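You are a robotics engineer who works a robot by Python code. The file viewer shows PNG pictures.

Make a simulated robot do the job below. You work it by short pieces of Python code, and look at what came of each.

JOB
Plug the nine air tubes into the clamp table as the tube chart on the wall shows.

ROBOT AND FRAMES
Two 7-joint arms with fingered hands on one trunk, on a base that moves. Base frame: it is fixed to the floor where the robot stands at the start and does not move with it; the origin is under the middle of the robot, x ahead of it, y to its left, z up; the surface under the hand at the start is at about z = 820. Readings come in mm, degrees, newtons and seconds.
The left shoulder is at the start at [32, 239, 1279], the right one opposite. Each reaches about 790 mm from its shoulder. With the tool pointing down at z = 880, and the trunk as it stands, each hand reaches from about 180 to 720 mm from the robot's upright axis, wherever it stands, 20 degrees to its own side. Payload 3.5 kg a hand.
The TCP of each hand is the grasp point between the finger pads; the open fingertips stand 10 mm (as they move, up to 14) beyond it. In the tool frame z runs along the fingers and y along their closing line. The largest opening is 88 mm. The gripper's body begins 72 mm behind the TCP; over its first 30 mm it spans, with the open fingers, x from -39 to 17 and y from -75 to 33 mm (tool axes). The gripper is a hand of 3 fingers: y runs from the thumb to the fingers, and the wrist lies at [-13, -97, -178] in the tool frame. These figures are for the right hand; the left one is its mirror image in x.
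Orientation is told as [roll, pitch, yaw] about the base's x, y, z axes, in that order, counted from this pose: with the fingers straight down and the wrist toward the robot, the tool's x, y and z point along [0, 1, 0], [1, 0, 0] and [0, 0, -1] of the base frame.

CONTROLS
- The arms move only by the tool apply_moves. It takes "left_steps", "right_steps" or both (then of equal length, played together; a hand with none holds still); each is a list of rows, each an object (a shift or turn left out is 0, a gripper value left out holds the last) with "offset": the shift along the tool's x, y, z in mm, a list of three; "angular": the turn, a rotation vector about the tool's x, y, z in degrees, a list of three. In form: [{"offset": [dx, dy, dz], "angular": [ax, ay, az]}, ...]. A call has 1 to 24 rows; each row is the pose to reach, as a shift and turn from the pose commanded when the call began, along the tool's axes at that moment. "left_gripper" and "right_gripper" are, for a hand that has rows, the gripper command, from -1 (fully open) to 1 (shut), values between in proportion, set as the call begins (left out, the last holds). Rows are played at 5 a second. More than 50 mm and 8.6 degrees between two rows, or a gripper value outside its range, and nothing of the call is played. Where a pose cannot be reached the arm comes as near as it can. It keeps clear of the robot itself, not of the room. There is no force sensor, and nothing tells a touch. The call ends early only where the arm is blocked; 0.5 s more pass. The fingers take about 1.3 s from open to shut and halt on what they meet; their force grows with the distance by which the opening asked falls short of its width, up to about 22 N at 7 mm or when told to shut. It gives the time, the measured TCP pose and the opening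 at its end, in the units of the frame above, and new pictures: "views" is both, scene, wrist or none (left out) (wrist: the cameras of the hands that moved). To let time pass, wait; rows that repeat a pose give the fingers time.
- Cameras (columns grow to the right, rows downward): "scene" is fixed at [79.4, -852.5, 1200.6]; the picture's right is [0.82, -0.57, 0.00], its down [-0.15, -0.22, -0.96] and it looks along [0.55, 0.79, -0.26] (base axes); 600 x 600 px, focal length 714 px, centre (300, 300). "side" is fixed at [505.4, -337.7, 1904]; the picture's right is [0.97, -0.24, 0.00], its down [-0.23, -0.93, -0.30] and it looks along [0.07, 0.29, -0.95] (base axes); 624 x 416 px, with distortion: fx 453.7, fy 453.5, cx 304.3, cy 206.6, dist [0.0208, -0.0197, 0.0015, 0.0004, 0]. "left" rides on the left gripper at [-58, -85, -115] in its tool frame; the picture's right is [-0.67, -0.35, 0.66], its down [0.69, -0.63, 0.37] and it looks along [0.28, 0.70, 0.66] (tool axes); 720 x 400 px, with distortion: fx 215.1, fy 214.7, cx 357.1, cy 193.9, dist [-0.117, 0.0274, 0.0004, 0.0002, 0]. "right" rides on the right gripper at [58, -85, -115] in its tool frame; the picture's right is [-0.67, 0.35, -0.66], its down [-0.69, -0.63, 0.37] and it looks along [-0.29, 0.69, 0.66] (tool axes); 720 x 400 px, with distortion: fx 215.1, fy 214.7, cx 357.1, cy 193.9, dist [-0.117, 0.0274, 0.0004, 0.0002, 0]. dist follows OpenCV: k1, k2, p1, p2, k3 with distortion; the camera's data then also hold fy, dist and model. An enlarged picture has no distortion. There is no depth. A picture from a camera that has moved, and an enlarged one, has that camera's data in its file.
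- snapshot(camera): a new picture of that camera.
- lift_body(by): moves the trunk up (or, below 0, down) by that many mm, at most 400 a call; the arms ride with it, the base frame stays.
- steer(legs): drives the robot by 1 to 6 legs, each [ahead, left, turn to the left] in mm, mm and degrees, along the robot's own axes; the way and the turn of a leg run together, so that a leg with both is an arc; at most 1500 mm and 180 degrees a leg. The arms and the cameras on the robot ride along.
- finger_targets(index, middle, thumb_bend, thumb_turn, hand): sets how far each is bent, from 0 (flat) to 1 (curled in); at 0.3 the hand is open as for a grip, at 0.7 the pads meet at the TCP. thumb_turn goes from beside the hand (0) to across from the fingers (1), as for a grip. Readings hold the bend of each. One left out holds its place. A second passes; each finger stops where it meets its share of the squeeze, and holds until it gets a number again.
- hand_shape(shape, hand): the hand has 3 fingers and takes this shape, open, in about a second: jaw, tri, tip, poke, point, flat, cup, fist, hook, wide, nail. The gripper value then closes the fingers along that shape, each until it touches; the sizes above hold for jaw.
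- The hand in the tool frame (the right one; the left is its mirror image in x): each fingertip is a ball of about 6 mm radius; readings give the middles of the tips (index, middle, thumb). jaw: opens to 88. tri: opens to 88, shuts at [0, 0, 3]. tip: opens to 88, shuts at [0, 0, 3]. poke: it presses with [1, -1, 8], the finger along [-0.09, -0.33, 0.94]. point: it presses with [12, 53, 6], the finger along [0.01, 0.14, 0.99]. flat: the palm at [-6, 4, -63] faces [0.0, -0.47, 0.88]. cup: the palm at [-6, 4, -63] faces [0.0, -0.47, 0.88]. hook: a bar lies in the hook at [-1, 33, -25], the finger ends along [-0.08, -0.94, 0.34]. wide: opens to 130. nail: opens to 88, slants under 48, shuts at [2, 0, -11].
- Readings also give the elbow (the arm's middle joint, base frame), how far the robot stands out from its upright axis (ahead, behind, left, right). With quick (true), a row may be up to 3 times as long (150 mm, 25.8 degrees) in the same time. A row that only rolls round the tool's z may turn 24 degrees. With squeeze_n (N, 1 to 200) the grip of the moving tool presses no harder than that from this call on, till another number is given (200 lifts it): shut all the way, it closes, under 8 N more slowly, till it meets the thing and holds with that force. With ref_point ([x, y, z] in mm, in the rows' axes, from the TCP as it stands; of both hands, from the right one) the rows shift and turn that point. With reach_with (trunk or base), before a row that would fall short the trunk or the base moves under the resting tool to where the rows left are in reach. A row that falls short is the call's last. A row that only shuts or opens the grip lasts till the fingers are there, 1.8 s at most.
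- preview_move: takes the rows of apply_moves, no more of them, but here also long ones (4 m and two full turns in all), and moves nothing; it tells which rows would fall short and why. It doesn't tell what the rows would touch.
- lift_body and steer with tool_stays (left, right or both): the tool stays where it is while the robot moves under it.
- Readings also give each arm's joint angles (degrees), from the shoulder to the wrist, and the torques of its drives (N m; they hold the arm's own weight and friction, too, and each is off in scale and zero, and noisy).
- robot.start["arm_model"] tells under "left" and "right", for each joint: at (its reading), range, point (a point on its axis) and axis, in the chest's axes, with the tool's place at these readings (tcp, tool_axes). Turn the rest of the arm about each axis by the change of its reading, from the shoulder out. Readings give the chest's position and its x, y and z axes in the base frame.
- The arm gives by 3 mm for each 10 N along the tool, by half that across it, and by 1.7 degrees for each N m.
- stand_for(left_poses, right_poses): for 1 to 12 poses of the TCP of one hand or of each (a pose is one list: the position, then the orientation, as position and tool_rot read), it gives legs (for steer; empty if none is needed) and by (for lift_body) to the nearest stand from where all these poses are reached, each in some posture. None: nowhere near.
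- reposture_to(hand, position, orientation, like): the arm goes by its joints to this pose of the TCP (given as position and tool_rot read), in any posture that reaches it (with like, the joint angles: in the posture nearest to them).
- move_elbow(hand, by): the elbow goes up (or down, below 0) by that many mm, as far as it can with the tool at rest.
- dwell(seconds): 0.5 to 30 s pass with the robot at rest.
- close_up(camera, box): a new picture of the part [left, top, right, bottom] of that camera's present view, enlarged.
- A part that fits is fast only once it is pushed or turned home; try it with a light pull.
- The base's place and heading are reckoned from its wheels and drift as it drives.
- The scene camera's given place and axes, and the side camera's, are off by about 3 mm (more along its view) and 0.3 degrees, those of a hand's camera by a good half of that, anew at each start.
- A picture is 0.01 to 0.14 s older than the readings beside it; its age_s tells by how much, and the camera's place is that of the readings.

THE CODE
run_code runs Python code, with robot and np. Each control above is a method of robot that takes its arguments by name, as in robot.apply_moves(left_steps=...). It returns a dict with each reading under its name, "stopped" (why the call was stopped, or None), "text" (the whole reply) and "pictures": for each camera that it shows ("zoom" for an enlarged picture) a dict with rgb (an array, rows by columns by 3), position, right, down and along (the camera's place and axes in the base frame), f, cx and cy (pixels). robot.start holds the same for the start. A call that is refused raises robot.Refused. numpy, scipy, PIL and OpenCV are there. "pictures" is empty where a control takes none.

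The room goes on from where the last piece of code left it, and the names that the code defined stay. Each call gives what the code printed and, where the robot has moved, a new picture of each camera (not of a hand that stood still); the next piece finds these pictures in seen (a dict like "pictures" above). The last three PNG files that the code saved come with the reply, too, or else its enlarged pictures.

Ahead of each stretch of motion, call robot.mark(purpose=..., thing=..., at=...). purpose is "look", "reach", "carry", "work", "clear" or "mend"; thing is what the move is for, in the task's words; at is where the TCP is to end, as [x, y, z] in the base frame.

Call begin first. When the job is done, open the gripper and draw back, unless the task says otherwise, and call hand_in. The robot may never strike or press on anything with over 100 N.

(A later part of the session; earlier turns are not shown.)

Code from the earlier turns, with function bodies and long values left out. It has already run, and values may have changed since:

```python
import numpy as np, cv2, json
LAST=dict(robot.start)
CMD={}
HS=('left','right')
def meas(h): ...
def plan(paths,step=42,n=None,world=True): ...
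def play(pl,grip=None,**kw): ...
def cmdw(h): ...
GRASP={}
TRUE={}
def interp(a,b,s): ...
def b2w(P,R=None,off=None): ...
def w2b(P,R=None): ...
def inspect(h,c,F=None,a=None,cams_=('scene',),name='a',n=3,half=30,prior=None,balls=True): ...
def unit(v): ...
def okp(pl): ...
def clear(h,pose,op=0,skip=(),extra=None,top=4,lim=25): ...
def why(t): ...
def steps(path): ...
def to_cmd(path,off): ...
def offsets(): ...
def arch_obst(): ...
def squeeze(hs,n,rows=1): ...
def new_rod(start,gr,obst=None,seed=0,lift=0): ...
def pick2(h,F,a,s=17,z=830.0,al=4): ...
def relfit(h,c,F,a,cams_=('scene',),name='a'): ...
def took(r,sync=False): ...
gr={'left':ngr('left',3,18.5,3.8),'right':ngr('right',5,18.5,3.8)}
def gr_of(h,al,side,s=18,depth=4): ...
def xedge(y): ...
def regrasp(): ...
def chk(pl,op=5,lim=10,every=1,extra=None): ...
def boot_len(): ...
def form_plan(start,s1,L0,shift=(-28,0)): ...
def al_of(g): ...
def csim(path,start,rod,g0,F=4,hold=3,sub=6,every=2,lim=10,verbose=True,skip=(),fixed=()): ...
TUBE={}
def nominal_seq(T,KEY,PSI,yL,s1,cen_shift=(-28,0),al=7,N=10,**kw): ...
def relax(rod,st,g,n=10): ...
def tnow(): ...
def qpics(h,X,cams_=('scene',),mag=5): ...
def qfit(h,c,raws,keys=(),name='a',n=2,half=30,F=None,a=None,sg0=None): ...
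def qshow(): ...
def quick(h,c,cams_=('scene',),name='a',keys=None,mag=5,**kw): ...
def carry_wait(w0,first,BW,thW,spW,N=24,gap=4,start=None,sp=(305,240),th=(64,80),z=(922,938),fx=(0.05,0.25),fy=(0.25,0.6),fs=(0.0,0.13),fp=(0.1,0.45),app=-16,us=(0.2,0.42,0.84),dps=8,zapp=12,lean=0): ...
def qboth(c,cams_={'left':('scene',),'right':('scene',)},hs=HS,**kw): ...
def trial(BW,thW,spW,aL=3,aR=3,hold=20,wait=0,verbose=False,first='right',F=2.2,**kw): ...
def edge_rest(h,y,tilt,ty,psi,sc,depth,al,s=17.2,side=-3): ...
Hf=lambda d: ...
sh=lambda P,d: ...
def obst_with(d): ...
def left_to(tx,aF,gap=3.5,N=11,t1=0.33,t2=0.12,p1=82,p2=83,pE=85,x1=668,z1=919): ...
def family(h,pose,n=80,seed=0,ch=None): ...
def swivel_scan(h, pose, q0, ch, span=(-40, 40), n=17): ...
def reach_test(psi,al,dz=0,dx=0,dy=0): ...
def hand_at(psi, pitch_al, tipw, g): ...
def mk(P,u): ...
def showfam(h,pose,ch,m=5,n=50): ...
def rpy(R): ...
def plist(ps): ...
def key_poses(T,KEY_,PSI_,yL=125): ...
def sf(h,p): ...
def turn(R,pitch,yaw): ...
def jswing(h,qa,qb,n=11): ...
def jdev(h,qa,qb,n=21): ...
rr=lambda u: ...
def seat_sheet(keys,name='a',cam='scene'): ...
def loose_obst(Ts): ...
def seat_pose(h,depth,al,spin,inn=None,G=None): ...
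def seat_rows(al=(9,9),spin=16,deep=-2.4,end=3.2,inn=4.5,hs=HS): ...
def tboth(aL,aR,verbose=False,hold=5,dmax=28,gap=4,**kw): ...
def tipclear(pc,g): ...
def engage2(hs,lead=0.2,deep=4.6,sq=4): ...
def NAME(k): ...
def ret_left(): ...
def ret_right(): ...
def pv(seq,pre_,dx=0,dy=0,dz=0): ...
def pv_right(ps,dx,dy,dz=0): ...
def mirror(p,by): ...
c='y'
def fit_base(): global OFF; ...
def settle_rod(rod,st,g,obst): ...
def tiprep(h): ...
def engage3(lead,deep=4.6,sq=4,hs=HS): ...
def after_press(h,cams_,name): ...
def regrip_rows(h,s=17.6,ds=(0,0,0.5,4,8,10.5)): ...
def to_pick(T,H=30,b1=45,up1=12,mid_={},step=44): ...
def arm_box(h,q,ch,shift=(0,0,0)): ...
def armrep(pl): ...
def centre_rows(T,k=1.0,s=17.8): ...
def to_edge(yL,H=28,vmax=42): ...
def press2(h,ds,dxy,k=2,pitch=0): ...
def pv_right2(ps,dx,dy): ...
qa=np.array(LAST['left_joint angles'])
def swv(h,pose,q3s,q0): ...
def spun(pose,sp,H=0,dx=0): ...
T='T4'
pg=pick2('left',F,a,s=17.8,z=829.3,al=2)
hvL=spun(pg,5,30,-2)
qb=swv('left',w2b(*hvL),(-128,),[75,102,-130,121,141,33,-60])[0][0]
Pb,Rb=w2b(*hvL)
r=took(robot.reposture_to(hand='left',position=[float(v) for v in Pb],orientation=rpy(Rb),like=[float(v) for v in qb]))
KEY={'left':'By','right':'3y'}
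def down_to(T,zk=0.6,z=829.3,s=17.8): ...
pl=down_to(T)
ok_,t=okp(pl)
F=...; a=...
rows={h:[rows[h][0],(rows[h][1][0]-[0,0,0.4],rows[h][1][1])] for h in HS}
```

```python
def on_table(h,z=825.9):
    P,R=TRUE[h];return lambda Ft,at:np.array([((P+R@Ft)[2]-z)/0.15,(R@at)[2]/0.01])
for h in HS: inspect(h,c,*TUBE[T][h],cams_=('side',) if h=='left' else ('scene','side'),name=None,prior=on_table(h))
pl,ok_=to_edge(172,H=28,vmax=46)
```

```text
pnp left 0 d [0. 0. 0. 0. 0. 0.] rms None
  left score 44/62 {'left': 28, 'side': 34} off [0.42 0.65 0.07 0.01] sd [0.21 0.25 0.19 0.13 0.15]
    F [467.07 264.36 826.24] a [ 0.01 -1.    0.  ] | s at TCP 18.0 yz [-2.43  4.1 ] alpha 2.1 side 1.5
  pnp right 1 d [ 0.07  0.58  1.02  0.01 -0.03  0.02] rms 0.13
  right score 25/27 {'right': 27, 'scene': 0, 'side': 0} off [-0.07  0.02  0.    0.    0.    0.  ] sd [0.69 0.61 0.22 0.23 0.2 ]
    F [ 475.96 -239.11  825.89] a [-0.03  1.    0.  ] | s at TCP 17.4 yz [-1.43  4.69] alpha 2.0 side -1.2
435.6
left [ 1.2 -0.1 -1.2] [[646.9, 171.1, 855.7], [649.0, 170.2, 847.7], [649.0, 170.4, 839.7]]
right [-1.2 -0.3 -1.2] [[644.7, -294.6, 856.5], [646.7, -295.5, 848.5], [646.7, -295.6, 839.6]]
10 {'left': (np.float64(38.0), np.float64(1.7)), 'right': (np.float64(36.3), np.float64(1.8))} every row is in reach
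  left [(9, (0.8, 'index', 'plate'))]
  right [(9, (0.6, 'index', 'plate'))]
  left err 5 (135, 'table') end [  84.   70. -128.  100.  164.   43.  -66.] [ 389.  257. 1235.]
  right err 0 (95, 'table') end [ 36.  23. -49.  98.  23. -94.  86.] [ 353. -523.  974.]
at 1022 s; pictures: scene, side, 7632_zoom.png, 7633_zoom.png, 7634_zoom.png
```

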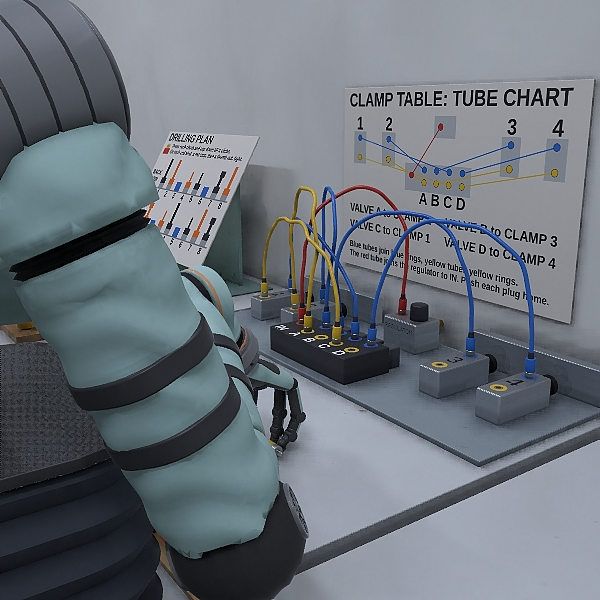

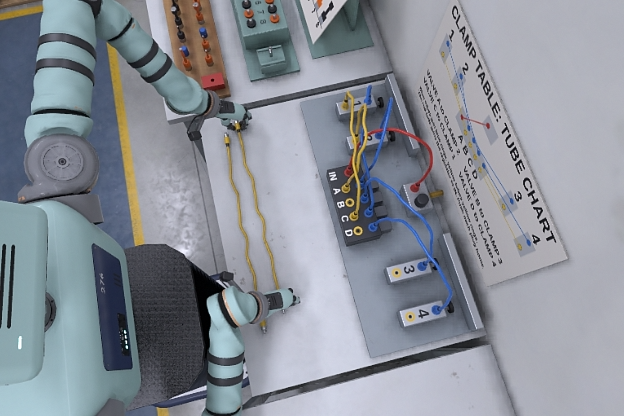

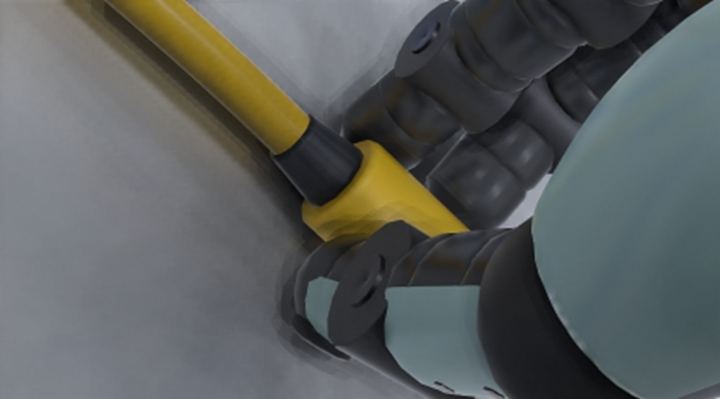

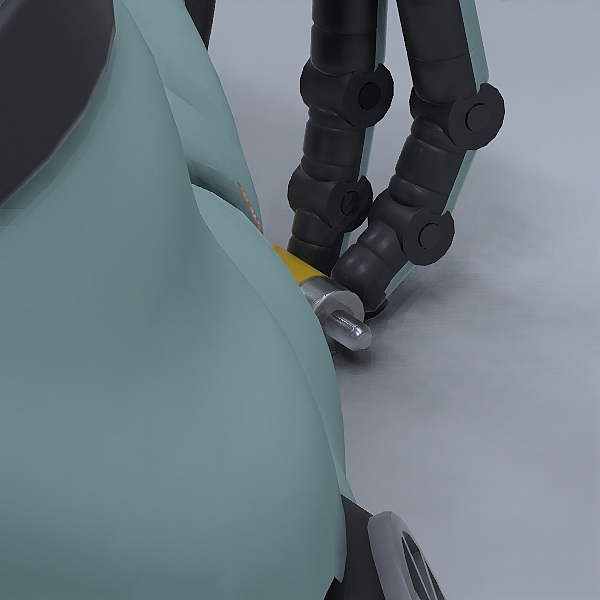

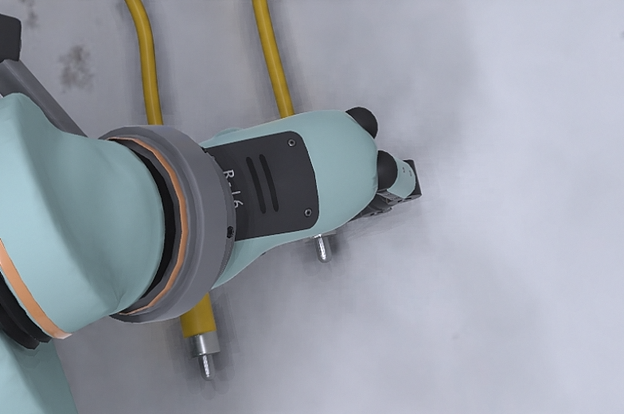

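```python
assert ok_
pl={h:[(P+[0,0,0.5],R) for P,R in pl[h]] for h in HS}
robot.mark(purpose='carry',thing='yellow tube for valve B to clamp 3',at=[float(v) for v in pl['left'][-1][0]])
play(pl,squeeze_n=4)
for h in HS: inspect(h,c,cams_=('side','scene'),name='a' if h=='left' else 'b');print(LAST[h+'_fingertips'],LAST[h+'_opening'],TRUE[h][0].round(1),round(xedge(TRUE[h][0][1]),1),np.round(LAST[h+'_joint angles']))
```

```text
pnp left 2 d [-1.76  2.35  0.12 -0.04  0.01  0.02] rms 1.03
  left score 41/50 {'left': 26, 'side': 24, 'scene': 0} off [-0.06 -0.12 -0.02  0.01  0.    0.  ] sd [0.27 0.42 0.79 0.18 0.25]
    F [649.44 190.31 835.94] a [-0.01 -1.   -0.06] | s at TCP 18.3 yz [-2.05  4.05] alpha 3.1 side -0.2
[[-5.4, 8.5, 4.3], [8.2, 10.1, 2.5], [-0.8, -11.8, 2.0]] 7.4 [650.4 171.6 839.1] 643.2 [  87.   68. -133.  101.  162.   44.  -62.]
  pnp right 1 d [-0.13  0.49 -0.65 -0.01  0.01  0.01] rms 0.15
  right score 26/29 {'right': 29, 'side': 0, 'scene': 0} off [-0.   -0.01  0.    0.    0.    0.  ] sd [1.2  1.19 1.08 1.04 0.91]
    F [ 647.1  -313.12  834.05] a [-0.04  1.    0.01] | s at TCP 17.0 yz [-0.97  4.07] alpha 8.7 side -1.9
[[4.7, 9.5, 3.9], [-8.1, 9.9, 3.1], [-0.5, -12.1, 3.1]] 7.6 [ 646.5 -295.5  838.3] 641.5 [ 40.  27. -54.  99.  26. -95.  92.]
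at 1025 s; pictures: scene, right, left, side, a.png, b.png
```

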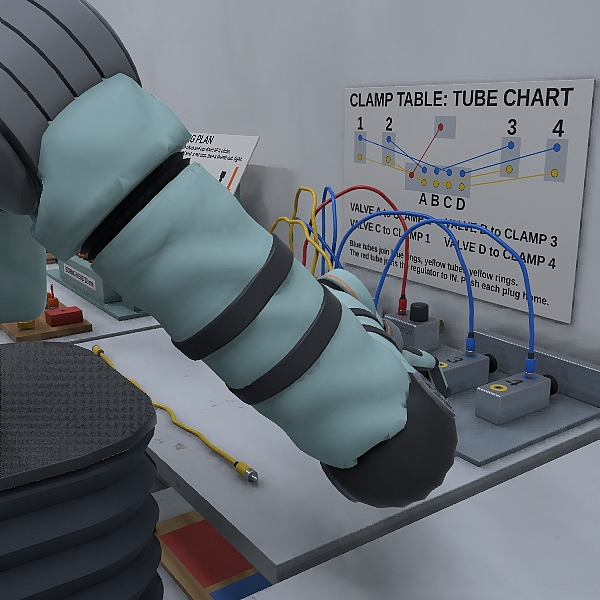

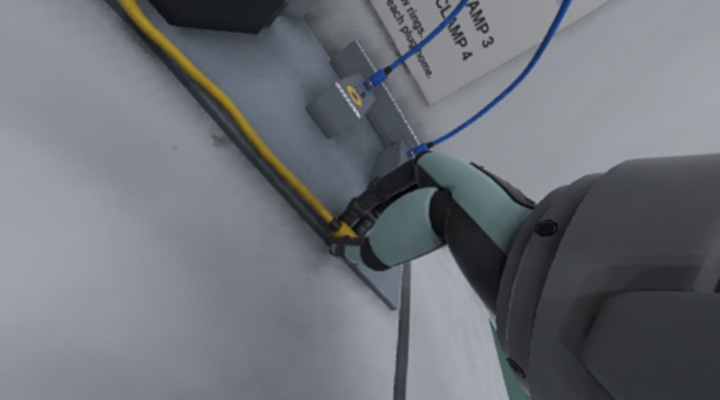

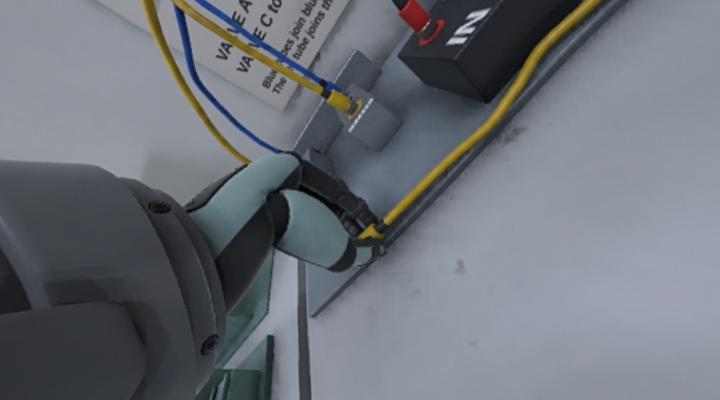

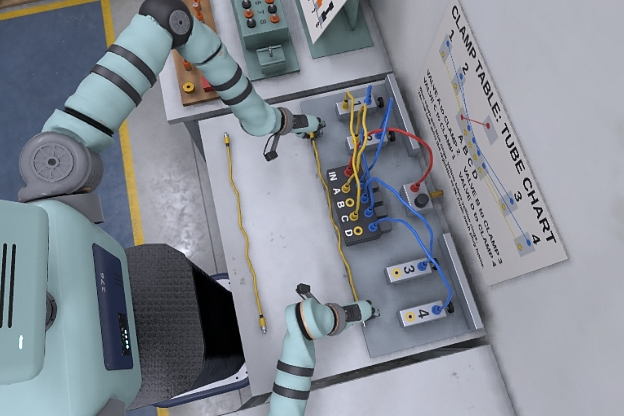

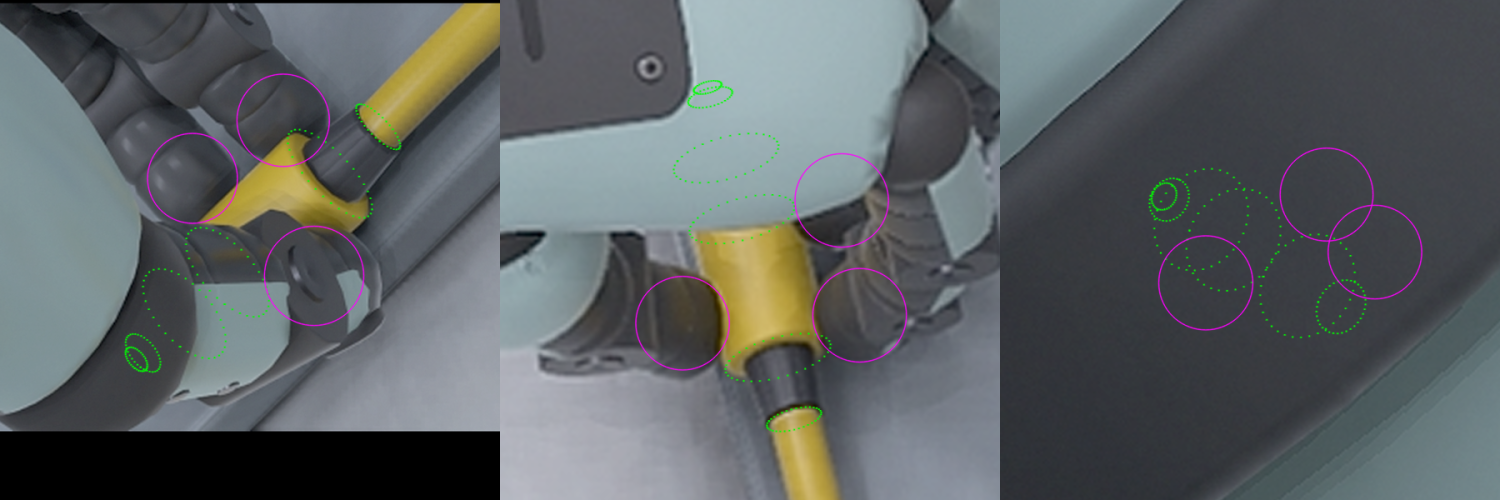

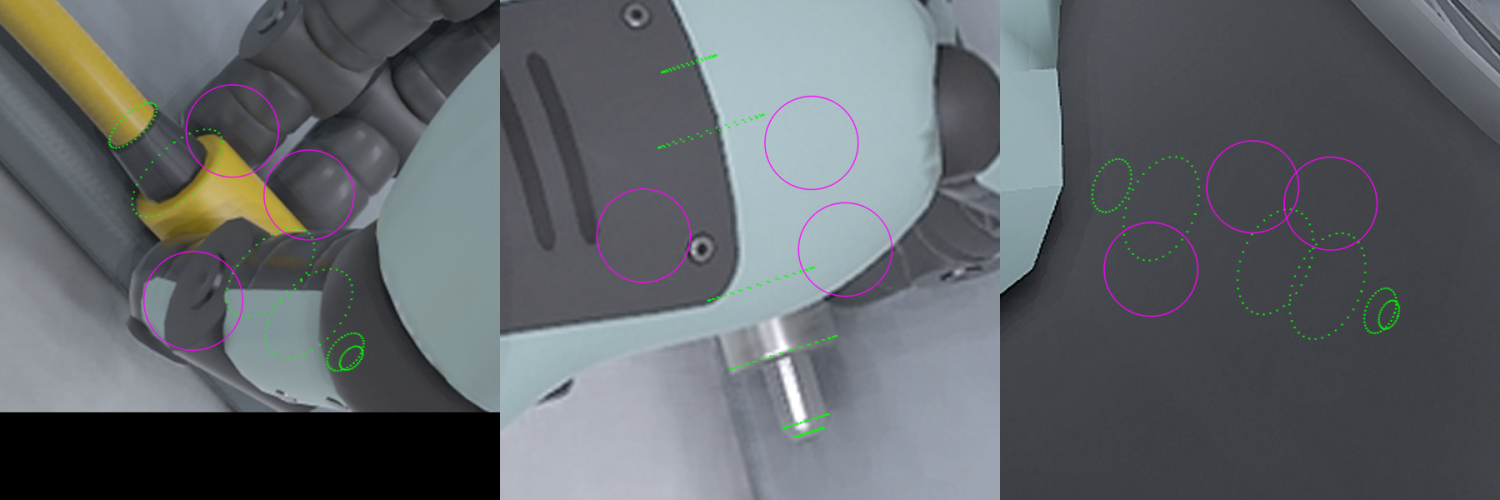

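```python
for h in HS: gr[h]=GRASP[h]
o=offsets();print({h:o[h][0].round(1) for h in HS})
rows=seat_rows(al=(9.5,9),spin=15.5,deep=-2.4,end=3.2,inn=4.5)
for h in HS: print(h,cmdw(h)[0].round(1),[b2w(*p)[0].round(1).tolist() for p in rows[h]])
ok_,t=okp(rows);print(steps({h:[CMD[h]]+rows[h] for h in HS}),t[:100]);assert ok_
robot.mark(purpose='work',thing='seat the yellow plugs in the fingers against the plate edge',at=[float(v) for v in rows['left'][-1][0]])
play(rows,squeeze_n=4)
for h in HS: inspect(h,c,cams_=('side','scene'),name='a' if h=='left' else 'b');print(LAST[h+'_fingertips'],LAST[h+'_opening'],TRUE[h][0].round(1),np.round(LAST[h+'_joint angles']))
```

```text
{'left': array([-0.3, -1.2, -0.1]), 'right': array([-1. , -0.4,  0.6])}
left [650.2 170.3 839. ] [[648.4, 170.2, 838.8], [647.9, 170.6, 836.0], [648.7, 171.1, 833.2], [648.8, 171.2, 832.6], [648.1, 170.7, 835.3], [647.3, 170.2, 837.9]]
right [ 645.5 -295.9  838.9] [[645.0, -295.7, 838.8], [645.5, -296.0, 836.0], [646.3, -296.5, 833.2], [646.4, -296.6, 832.6], [645.7, -296.1, 835.3], [644.9, -295.7, 837.9]]
{'left': (np.float64(3.0), np.float64(3.2)), 'right': (np.float64(3.0), np.float64(2.7))} every row is in reach
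  pnp left 2 d [ 0.09  1.37  1.26 -0.02 -0.01  0.02] rms 0.14
  left score 41/51 {'left': 28, 'side': 23, 'scene': 0} off [-0.31  0.1   0.01  0.04  0.    0.  ] sd [0.27 0.39 0.72 0.21 0.21]
    F [646.18 190.23 835.3 ] a [ 0.   -1.    0.02] | s at TCP 18.3 yz [-0.54  3.35] alpha 10.0 side 0.9
[[-6.1, 10.2, 4.2], [9.0, 9.8, 3.9], [-1.1, -11.9, 1.5]] 8.3 [645.9 171.4 839. ] [  83.   70. -129.  104.  157.   54.  -66.]
  pnp right 0 d [0. 0. 0. 0. 0. 0.] rms None
  right score 26/29 {'right': 29, 'side': 0, 'scene': 0} off [ 0.   -0.01  0.    0.    0.    0.  ] sd [1.31 1.24 1.02 1.07 0.75]
    F [ 645.8  -312.31  835.09] a [-0.02  1.    0.04] | s at TCP 16.8 yz [-0.71  2.42] alpha 11.2 side -0.5
[[4.7, 9.5, 3.9], [-8.1, 9.9, 3.1], [0.0, -12.1, 1.7]] 7.9 [ 645.4 -295.1  838.2] [ 39.  26. -56.  99.  20. -95.  94.]
at 1027 s; pictures: scene, right, left, side, a.png, b.png
```

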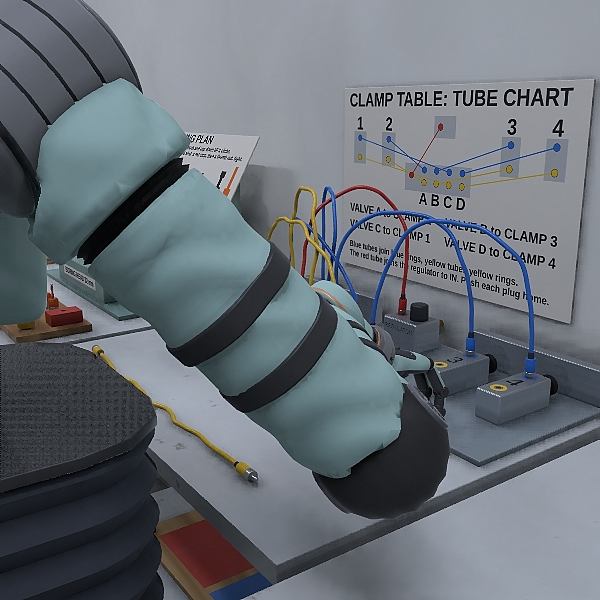

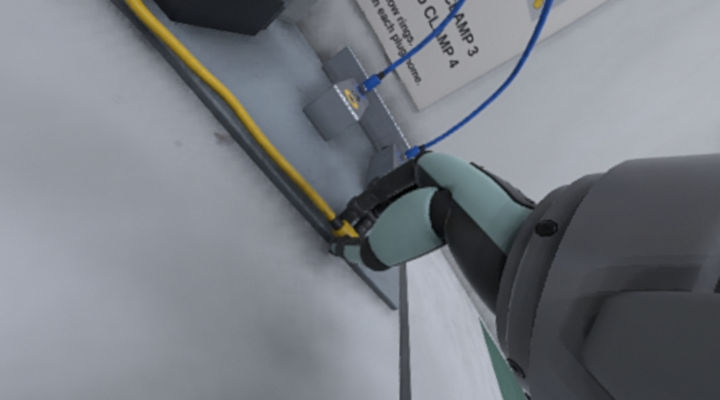

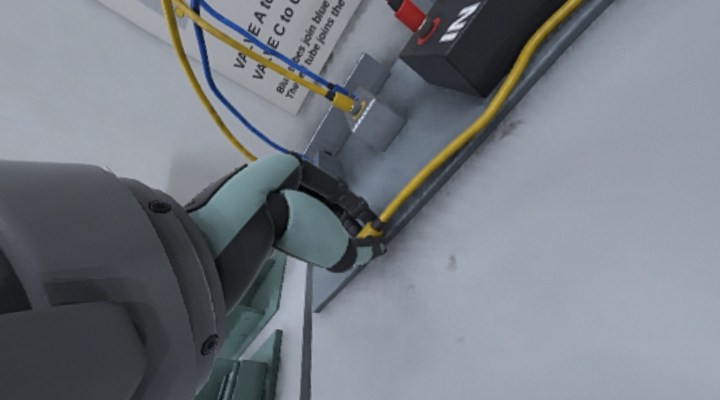

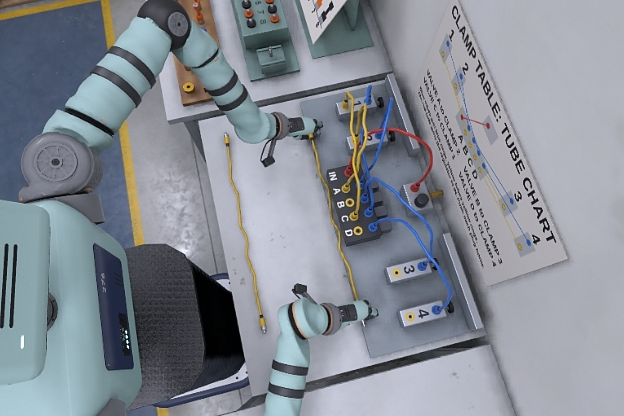

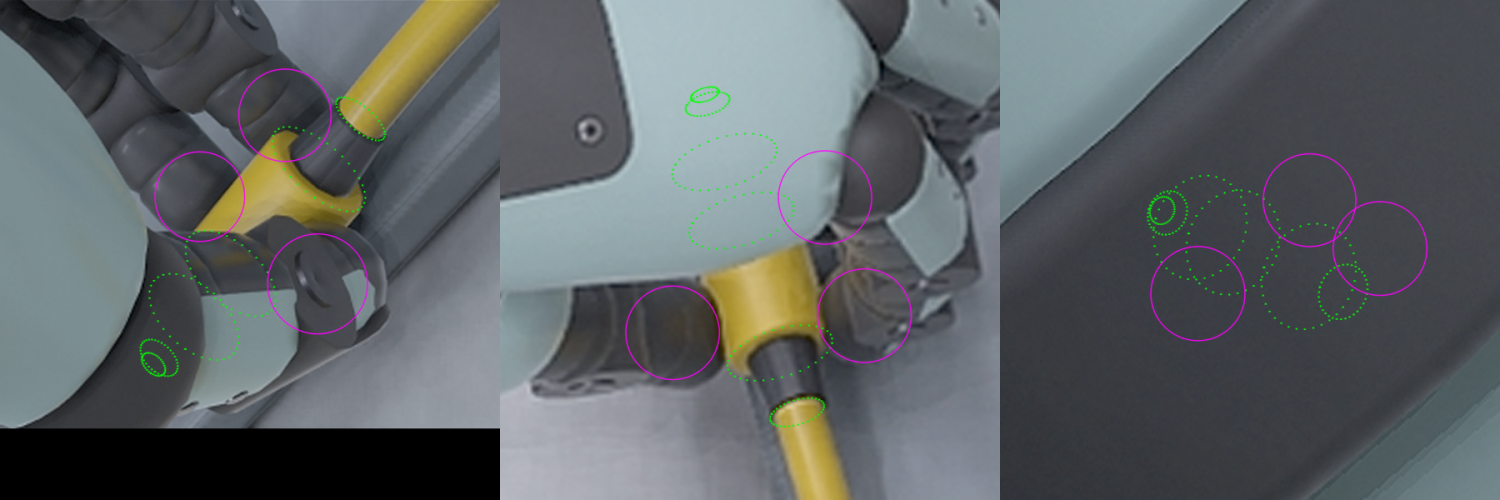

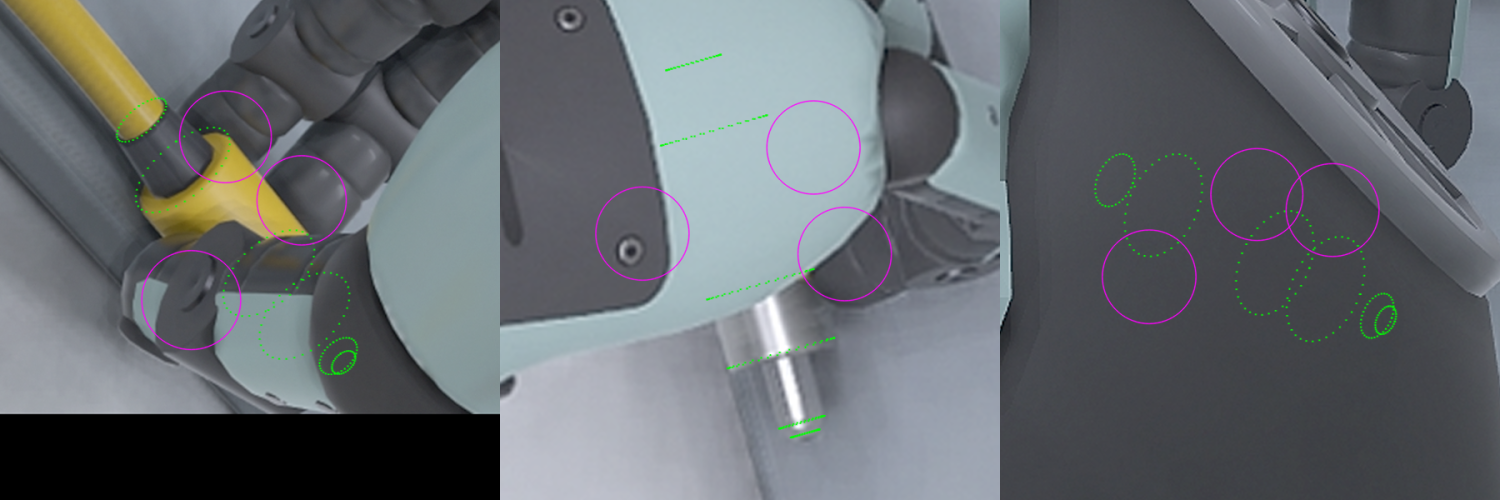

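```python
GRASP['right']=gr_of('right',9.5,0,17.2,2.8)
OB=arch_obst()
start,w_=regrasp();print(np.round(w_,1),boot_len());G0=dict(gr);o=offsets();o={h:(np.clip(o[h][0],-1.5,1.5),o[h][1]) for h in HS}
KEY={'left':'By','right':'3y'};PSI={'left':87,'right':40}
p,w0n=form_plan(start,30,L0=436,shift=(-26,-25));p={h:p[h][1:] for h in HS}
rod0=new_rod(start,G0,obst=OB);gnow,rod1,o1=csim(p,start,rod0,G0,hold=2,sub=4,every=4)
plf=to_cmd(p,o);print(steps({h:[CMD[h]]+plf[h] for h in HS}));chk(plf,op=0,lim=5)
st1={h:p[h][-1] for h in HS}
pc,g2,rod2=tboth(al_of(gnow['left'])+1,al_of(gnow['right'])+1,verbose=True,dmax=34,th=(66,84),sp=(315,245),fs=(0.1,0.35),fy=(0.3,0.72),us=(0.22,0.45,0.82),app=(-28,-14))
plc=to_cmd(pc,o);full={h:plf[h]+plc[h]+[(plc[h][-1][0]-[0,0,26],plc[h][-1][1])] for h in HS};print(okp(full)[1][:250]);armrep(full);chk(plc,op=0,lim=14);gr.update(G0)
```

```text
[   0.   646.3  156.2  835.9  645.4 -279.   835.5    1.     0.6   15.7   15.4] 435.22206485819163
 4 L al -9.0 tw -0.2 sd +3.1 a= 7.6 | R al -9.0 tw -0.4 sd -3.1 a= 7.1 | mid [636. -64. 879.] gap 58 [] []
 8 L al -2.3 tw -0.0 sd +0.2 a= 5.6 | R al -2.3 tw -0.1 sd -0.4 a= 5.1 | mid [636. -76. 921.] gap 47 [] []
12 L al -0.2 tw +0.1 sd -1.1 a= 6.0 | R al -0.2 tw +0.1 sd +1.0 a= 5.4 | mid [640. -87. 973.] gap 44 [] []
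13 L al -0.2 tw +0.1 sd -1.1 a= 6.1 | R al -0.2 tw +0.1 sd +1.0 a= 5.5 | mid [639. -87. 974.] gap 45 [] []
{'left': (np.float64(13.8), np.float64(7.3)), 'right': (np.float64(7.7), np.float64(7.4))}
  left [(0, (4.2, 'thumb', 'plate'))]
  right []
 3 L al -1.2 tw +0.1 sd +0.5 a= 6.1 | R al -1.5 tw -0.0 sd -0.7 a= 5.5 | mid [ 636.  -95. 1049.] gap 58 [] []
 6 L al -1.0 tw +0.5 sd +0.8 a= 6.2 | R al -1.3 tw +0.2 sd -0.8 a= 5.4 | mid [ 650. -113. 1094.] gap 55 [] []
 9 L al +1.0 tw +1.0 sd -1.4 a= 6.7 | R al +0.9 tw +0.8 sd +1.2 a= 5.8 | mid [ 688. -126. 1099.] gap 40 [] []
12 L al +0.4 tw +1.6 sd -0.3 a= 7.3 | R al -0.1 tw +0.6 sd +0.7 a= 6.2 | mid [ 725. -127. 1086.] gap 3 [] []
15 L al +1.0 tw +0.9 sd -0.3 a= 8.3 | R al +0.4 tw +0.1 sd +0.3 a= 6.8 | mid [ 716. -132. 1084.] gap 3 [(7.9, 'middle', 'plug Ay')] []
18 L al +0.6 tw +0.6 sd -0.2 a= 9.1 | R al +0.4 tw -0.1 sd +0.3 a= 7.3 | mid [ 715. -133. 1084.] gap 3 [(7.9, 'middle', 'plug Ay')] []
{'th': (66, 84), 'sp': (315, 245), 'fs': (0.1, 0.35), 'fy': (0.3, 0.72), 'us': (0.22, 0.45, 0.82), 'app': (-28, -14)} rows 13 arrive 7.8 6.4 mom 3.6 0.6 | +1s 9.1 7.3 mid [ 715. -133. 1084.] gap 4 max mom 3.6
every row is in reach
  left err 0 (22, 'table') end [ 33.  20. -58.  81.  95. 110. -30.] [338.  98. 957.]
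  right err 0 (20, 'table') end [ 22. -12.  -2.  67. -25.   0. 101.] [ 281. -372.  933.]
  left [(11, (10.5, 'middle', 'plug Ay')), (12, (7.8, 'middle', 'plug Ay'))]
  right []
at 1027 s; pictures: scene, side
```

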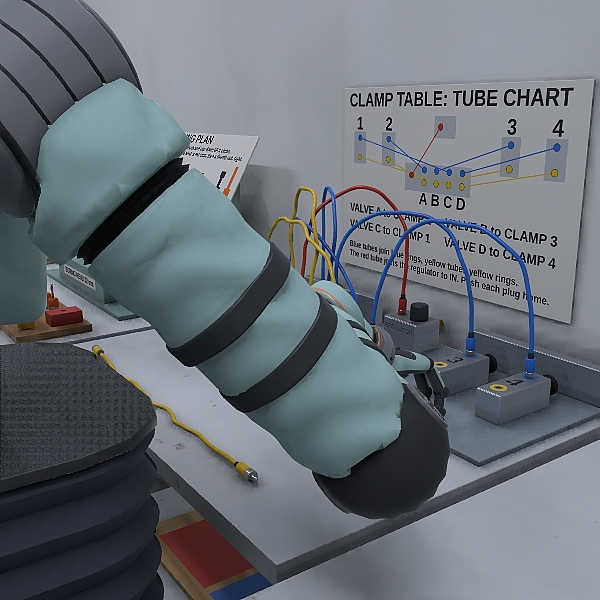

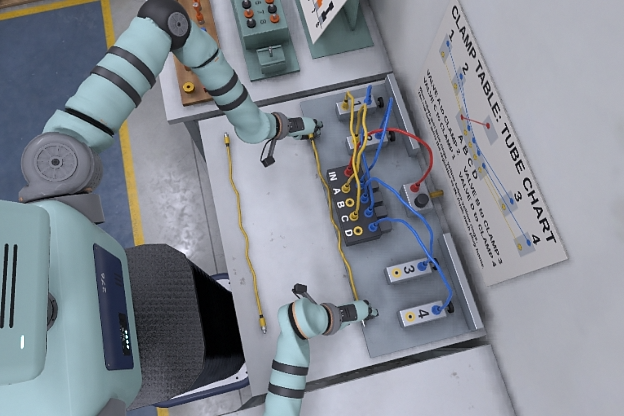

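```python
robot.mark(purpose='carry',thing='yellow tube for valve B to clamp 3',at=[float(v) for v in plf['left'][-1][0]])
play(plf,squeeze_n=4)
for h in HS: gr[h]=GRASP[h]=gnow[h]
for h in HS: inspect(h,c,cams_=('side','scene'),name='a' if h=='left' else 'b');print(LAST[h+'_fingertips'],LAST[h+'_opening'],TRUE[h][0].round(1),np.round(LAST[h+'_joint angles']),LAST[h+'_elbow'],LAST['time_s'])
```

```text
pnp left 6 d [-0.81  0.58 -0.04 -0.01  0.    0.16] rms 0.44
  left score 65/87 {'left': 27, 'side': 27, 'scene': 33} off [-0.15 -0.07  0.03  0.16 -0.02  0.03] sd [0.18 0.16 0.18 0.14 0.09]
    F [619.27 121.44 844.38] a [ 0.03 -0.7   0.72] | s at TCP 18.7 yz [-1.82  3.69] alpha 8.3 side 1.7
[[-4.7, 9.2, 4.4], [10.5, 10.1, 3.6], [0.3, -13.5, 3.4]] 7.1 [619.6 110.9 861.1] [ 52.  78. -98. 107. 116.  52. -13.] [314.6, 301.4, 1171.0] 1029.3
  pnp right 9 d [ 1.02  0.9  -0.31  0.02  0.03  0.03] rms 0.23
  right score 53/71 {'right': 25, 'side': 30, 'scene': 16} off [ 0.01  0.01  0.04  0.01 -0.04 -0.01] sd [0.18 0.14 0.19 0.16 0.13]
    F [ 619.39 -294.09  844.98] a [0.02 0.68 0.73] | s at TCP 17.1 yz [-0.36  2.69] alpha 9.1 side 1.0
[[5.7, 10.1, 4.2], [-8.1, 9.9, 3.1], [0.7, -11.7, 1.8]] 7.8 [ 618.6 -283.9  859.5] [ 17.  30. -45. 109. -12. -56. 120.] [261.6, -574.9, 948.3] 1029.3
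at 1029 s; pictures: scene, right, left, side, a.png, b.png
```

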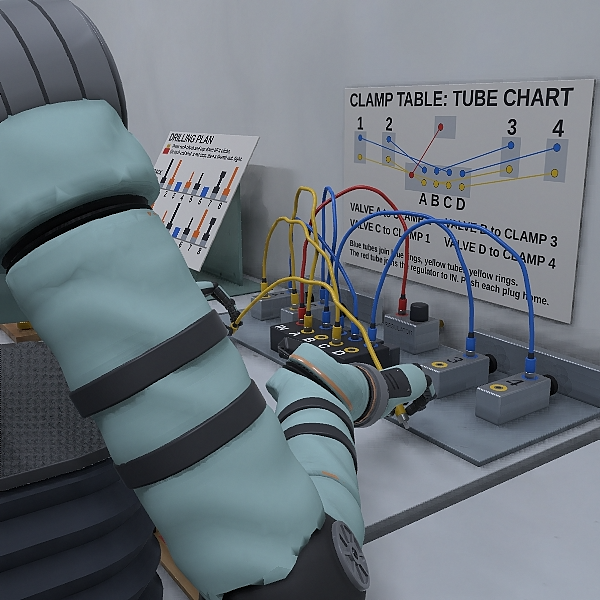

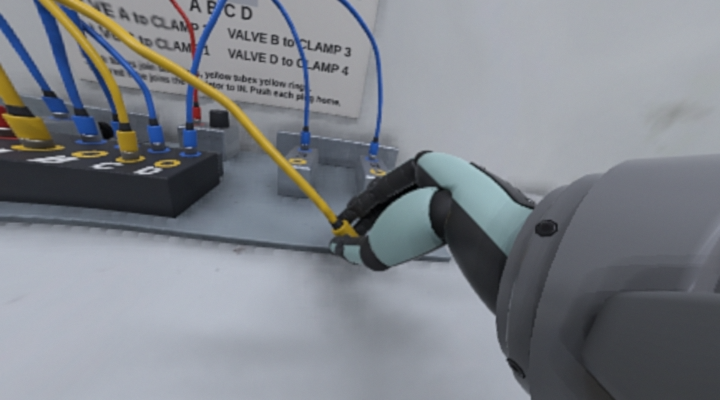

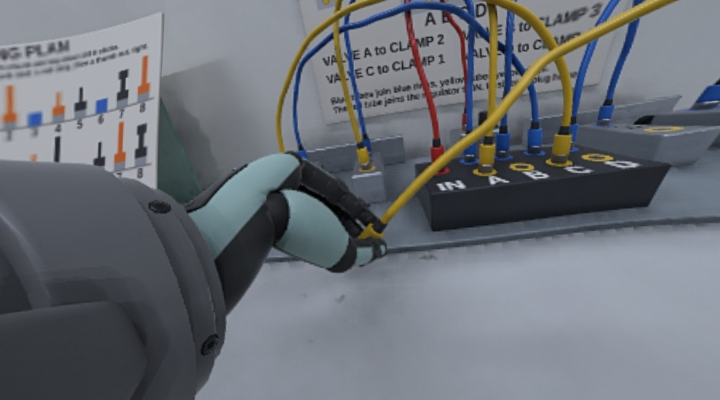

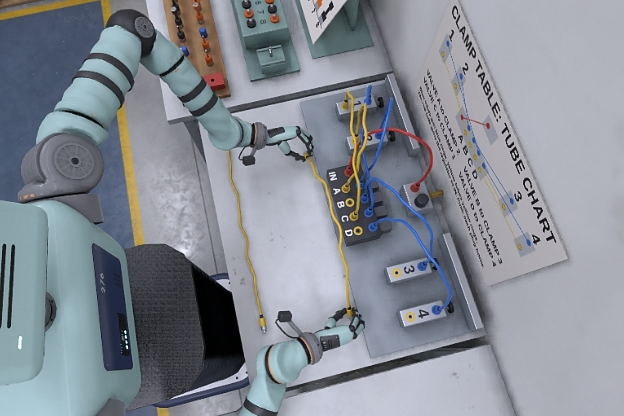

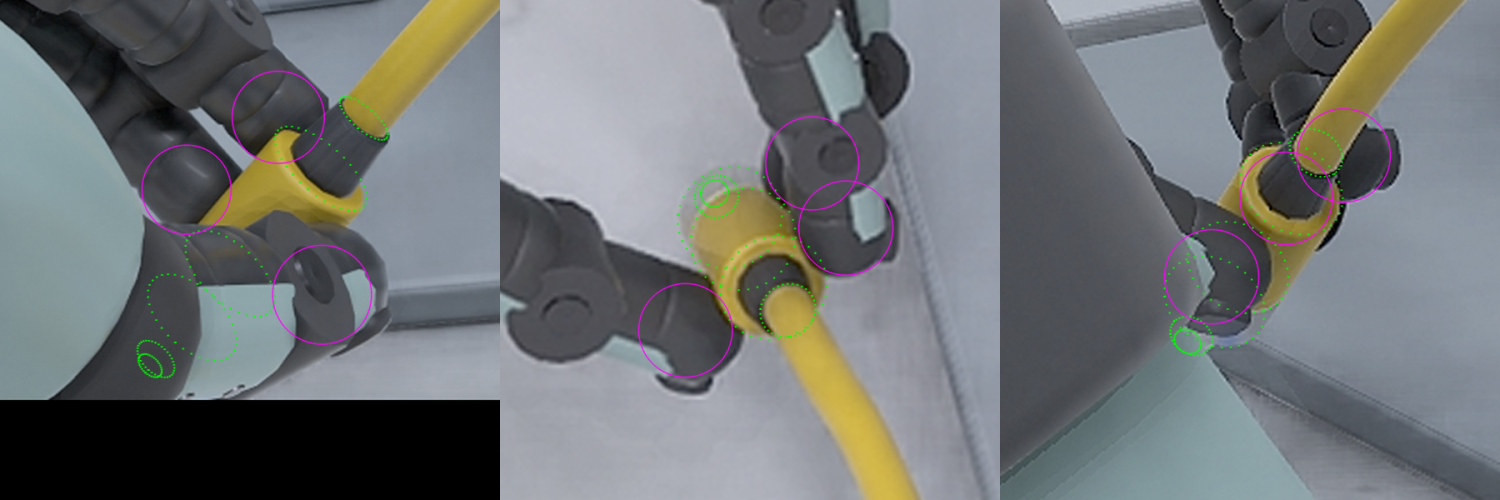

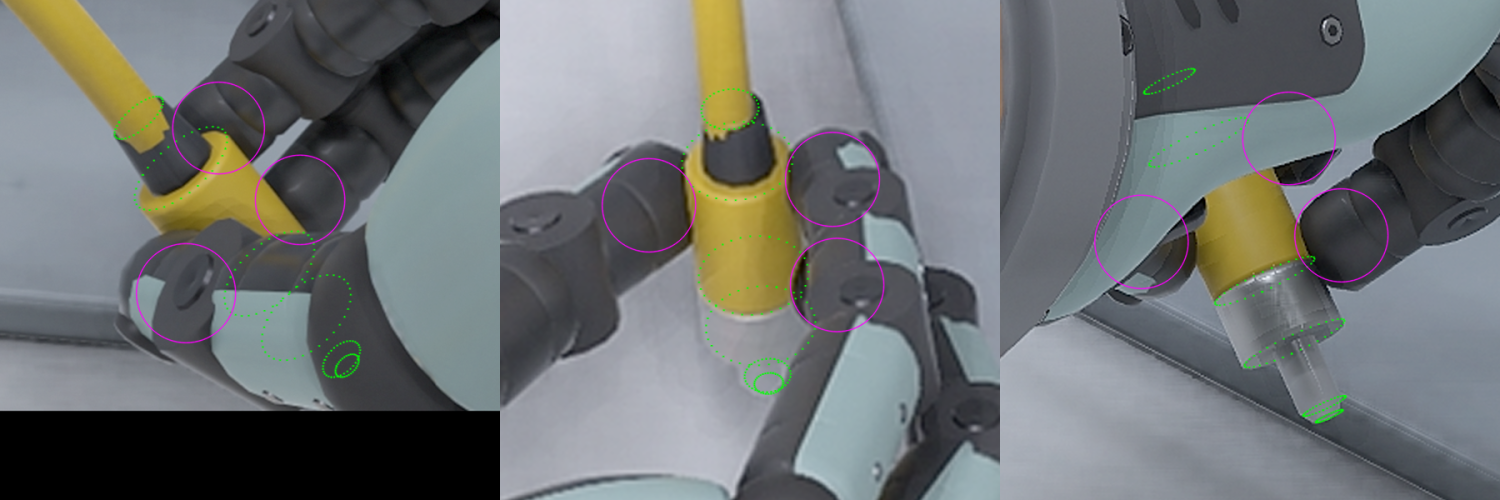

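```python
st1,w0n=regrasp();gnow=dict(gr);o=offsets();o={h:(np.clip(o[h][0],-1.5,1.5),o[h][1]) for h in HS};print({h:o[h][0].round(1) for h in HS})
rod1=settle_rod(rod1,st1,gnow,OB);PSI={'left':88,'right':41}
pc,g2,rod2=tboth(10,10.5,dmax=34,th=(68,87),sp=(318,250),fs=(0.1,0.35),fy=(0.3,0.72),us=(0.22,0.45,0.82),app=(-28,-14),gap=4.5)
plc=to_cmd(pc,o);print(steps({h:[CMD[h]]+plc[h] for h in HS}));full={h:plc[h]+[(plc[h][-1][0]-[0,0,26],plc[h][-1][1])] for h in HS};ok_,t=okp(full);print(t[:250]);chk(plc,op=0,lim=14);tipclear(pc,gr);armrep(full)
for h in HS: print(h,[p[0].round().tolist() for p in pc[h]])
```

```text
{'left': array([ 0.9, -0.9, -0.8]), 'right': array([-0.5, -1. ,  0.6])}
{'th': (68, 87), 'sp': (318, 250), 'fs': (0.1, 0.35), 'fy': (0.3, 0.72), 'us': (0.22, 0.45, 0.82), 'app': (-28, -14)} rows 13 arrive 10.0 10.3 mom 4.0 0.5 | +1s 11.8 11.6 mid [ 714. -133. 1085.] gap 4 max mom 4.0
{'left': (np.float64(25.2), np.float64(7.7)), 'right': (np.float64(21.7), np.float64(7.2))}
every row is in reach
  left [(11, (10.7, 'middle', 'plug Ay')), (12, (7.6, 'middle', 'plug Ay'))]
  right []
 tip left [29, 46, 46, 41, 42, 42, 40, 33, 25, 16, 10, 6, 5]
 tip right [29, 44, 54, 59, 64, 68, 66, 47, 29, 18, 12, 7, 5]
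  left err 0 (30, 'table') end [ 35.  21. -60.  81.  96. 114. -34.] [344. 100. 963.]
  right err 0 (32, 'table') end [ 22. -12.  -4.  70. -31.  -7. 109.] [ 279. -373.  932.]
left [[620.0, 104.0, 873.0], [620.0, 89.0, 893.0], [620.0, 73.0, 907.0], [620.0, 56.0, 915.0], [622.0, 38.0, 920.0], [624.0, 20.0, 924.0], [628.0, 3.0, 925.0], [634.0, -13.0, 923.0], [642.0, -26.0, 918.0], [654.0, -34.0, 912.0], [669.0, -35.0, 906.0], [681.0, -36.0, 902.0], [685.0, -36.0, 901.0]]
right [[619.0, -281.0, 871.0], [623.0, -275.0, 891.0], [627.0, -269.0, 905.0], [633.0, -263.0, 913.0], [641.0, -257.0, 918.0], [651.0, -250.0, 922.0], [667.0, -244.0, 923.0], [687.0, -238.0, 921.0], [708.0, -233.0, 918.0], [727.0, -229.0, 913.0], [739.0, -228.0, 906.0], [744.0, -228.0, 901.0], [745.0, -228.0, 899.0]]
at 1029 s; pictures: scene, side
```

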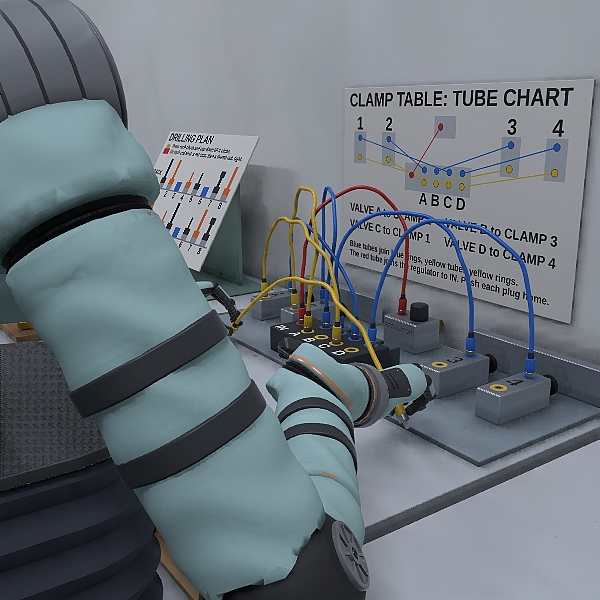

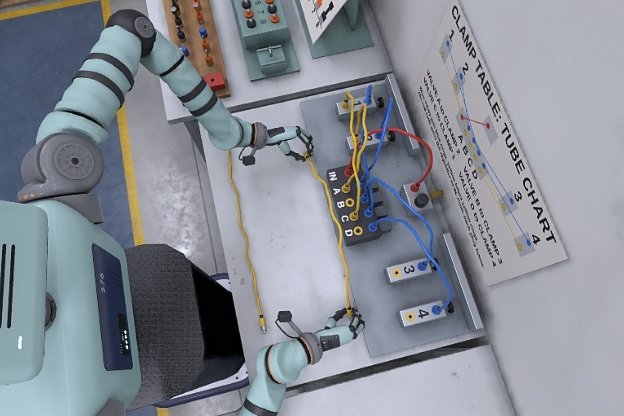

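```python
assert ok_
robot.mark(purpose='carry',thing='yellow tube to valve B and clamp 3',at=[float(v) for v in plc['left'][-1][0]])
play(plc,squeeze_n=4);t_=LAST['time_s']
for h in HS: GRASP[h]=gr[h]
res=qboth(c,{'left':('scene','side'),'right':('side','scene')});qshow();print(t_,[LAST[h+'_fingertips'] for h in HS],[np.round(LAST[h+'_joint angles']) for h in HS])
```

```text
left score 59/77 rings 0 {'left': 27, 'scene': 18, 'side': 32} off [ 0.4  0.8  0.  -0.  -0.1 -0.1] sd [0.24 0.29 0.26 0.26 0.26]
    s 19.0 yz [-1.1  4.3] alpha 12.5 side -2.3 | tip [2.36 2.98 5.22] tilt [-2.8 -3.9] open 6.1 t 1032.9
  right score 66/80 rings 0 {'right': 29, 'side': 32, 'scene': 19} off [ 1.1 -1.1 -0.  -0.1 -0.   0. ] sd [0.21 0.18 0.24 0.1  0.16]
    s 17.6 yz [0.  2.8] alpha 9.2 side 2.1 | tip [-1.26 -0.24  4.09] tilt [ 1.8 -0.1] open 8.0 t 1032.9
1032.9 [[[-4.7, 9.2, 4.4], [8.9, 10.4, 4.9], [-0.2, -11.3, 3.3]], [[5.7, 10.1, 4.2], [-8.1, 9.9, 3.1], [-0.7, -12.1, 2.7]]] [array([ 46.,  28., -73.,  89., 101., 131., -38.]), array([ 24.,   0., -21.,  77., -40., -22., 142.])]
at 1033 s; pictures: scene, right, left, side, a.png, b.png
```

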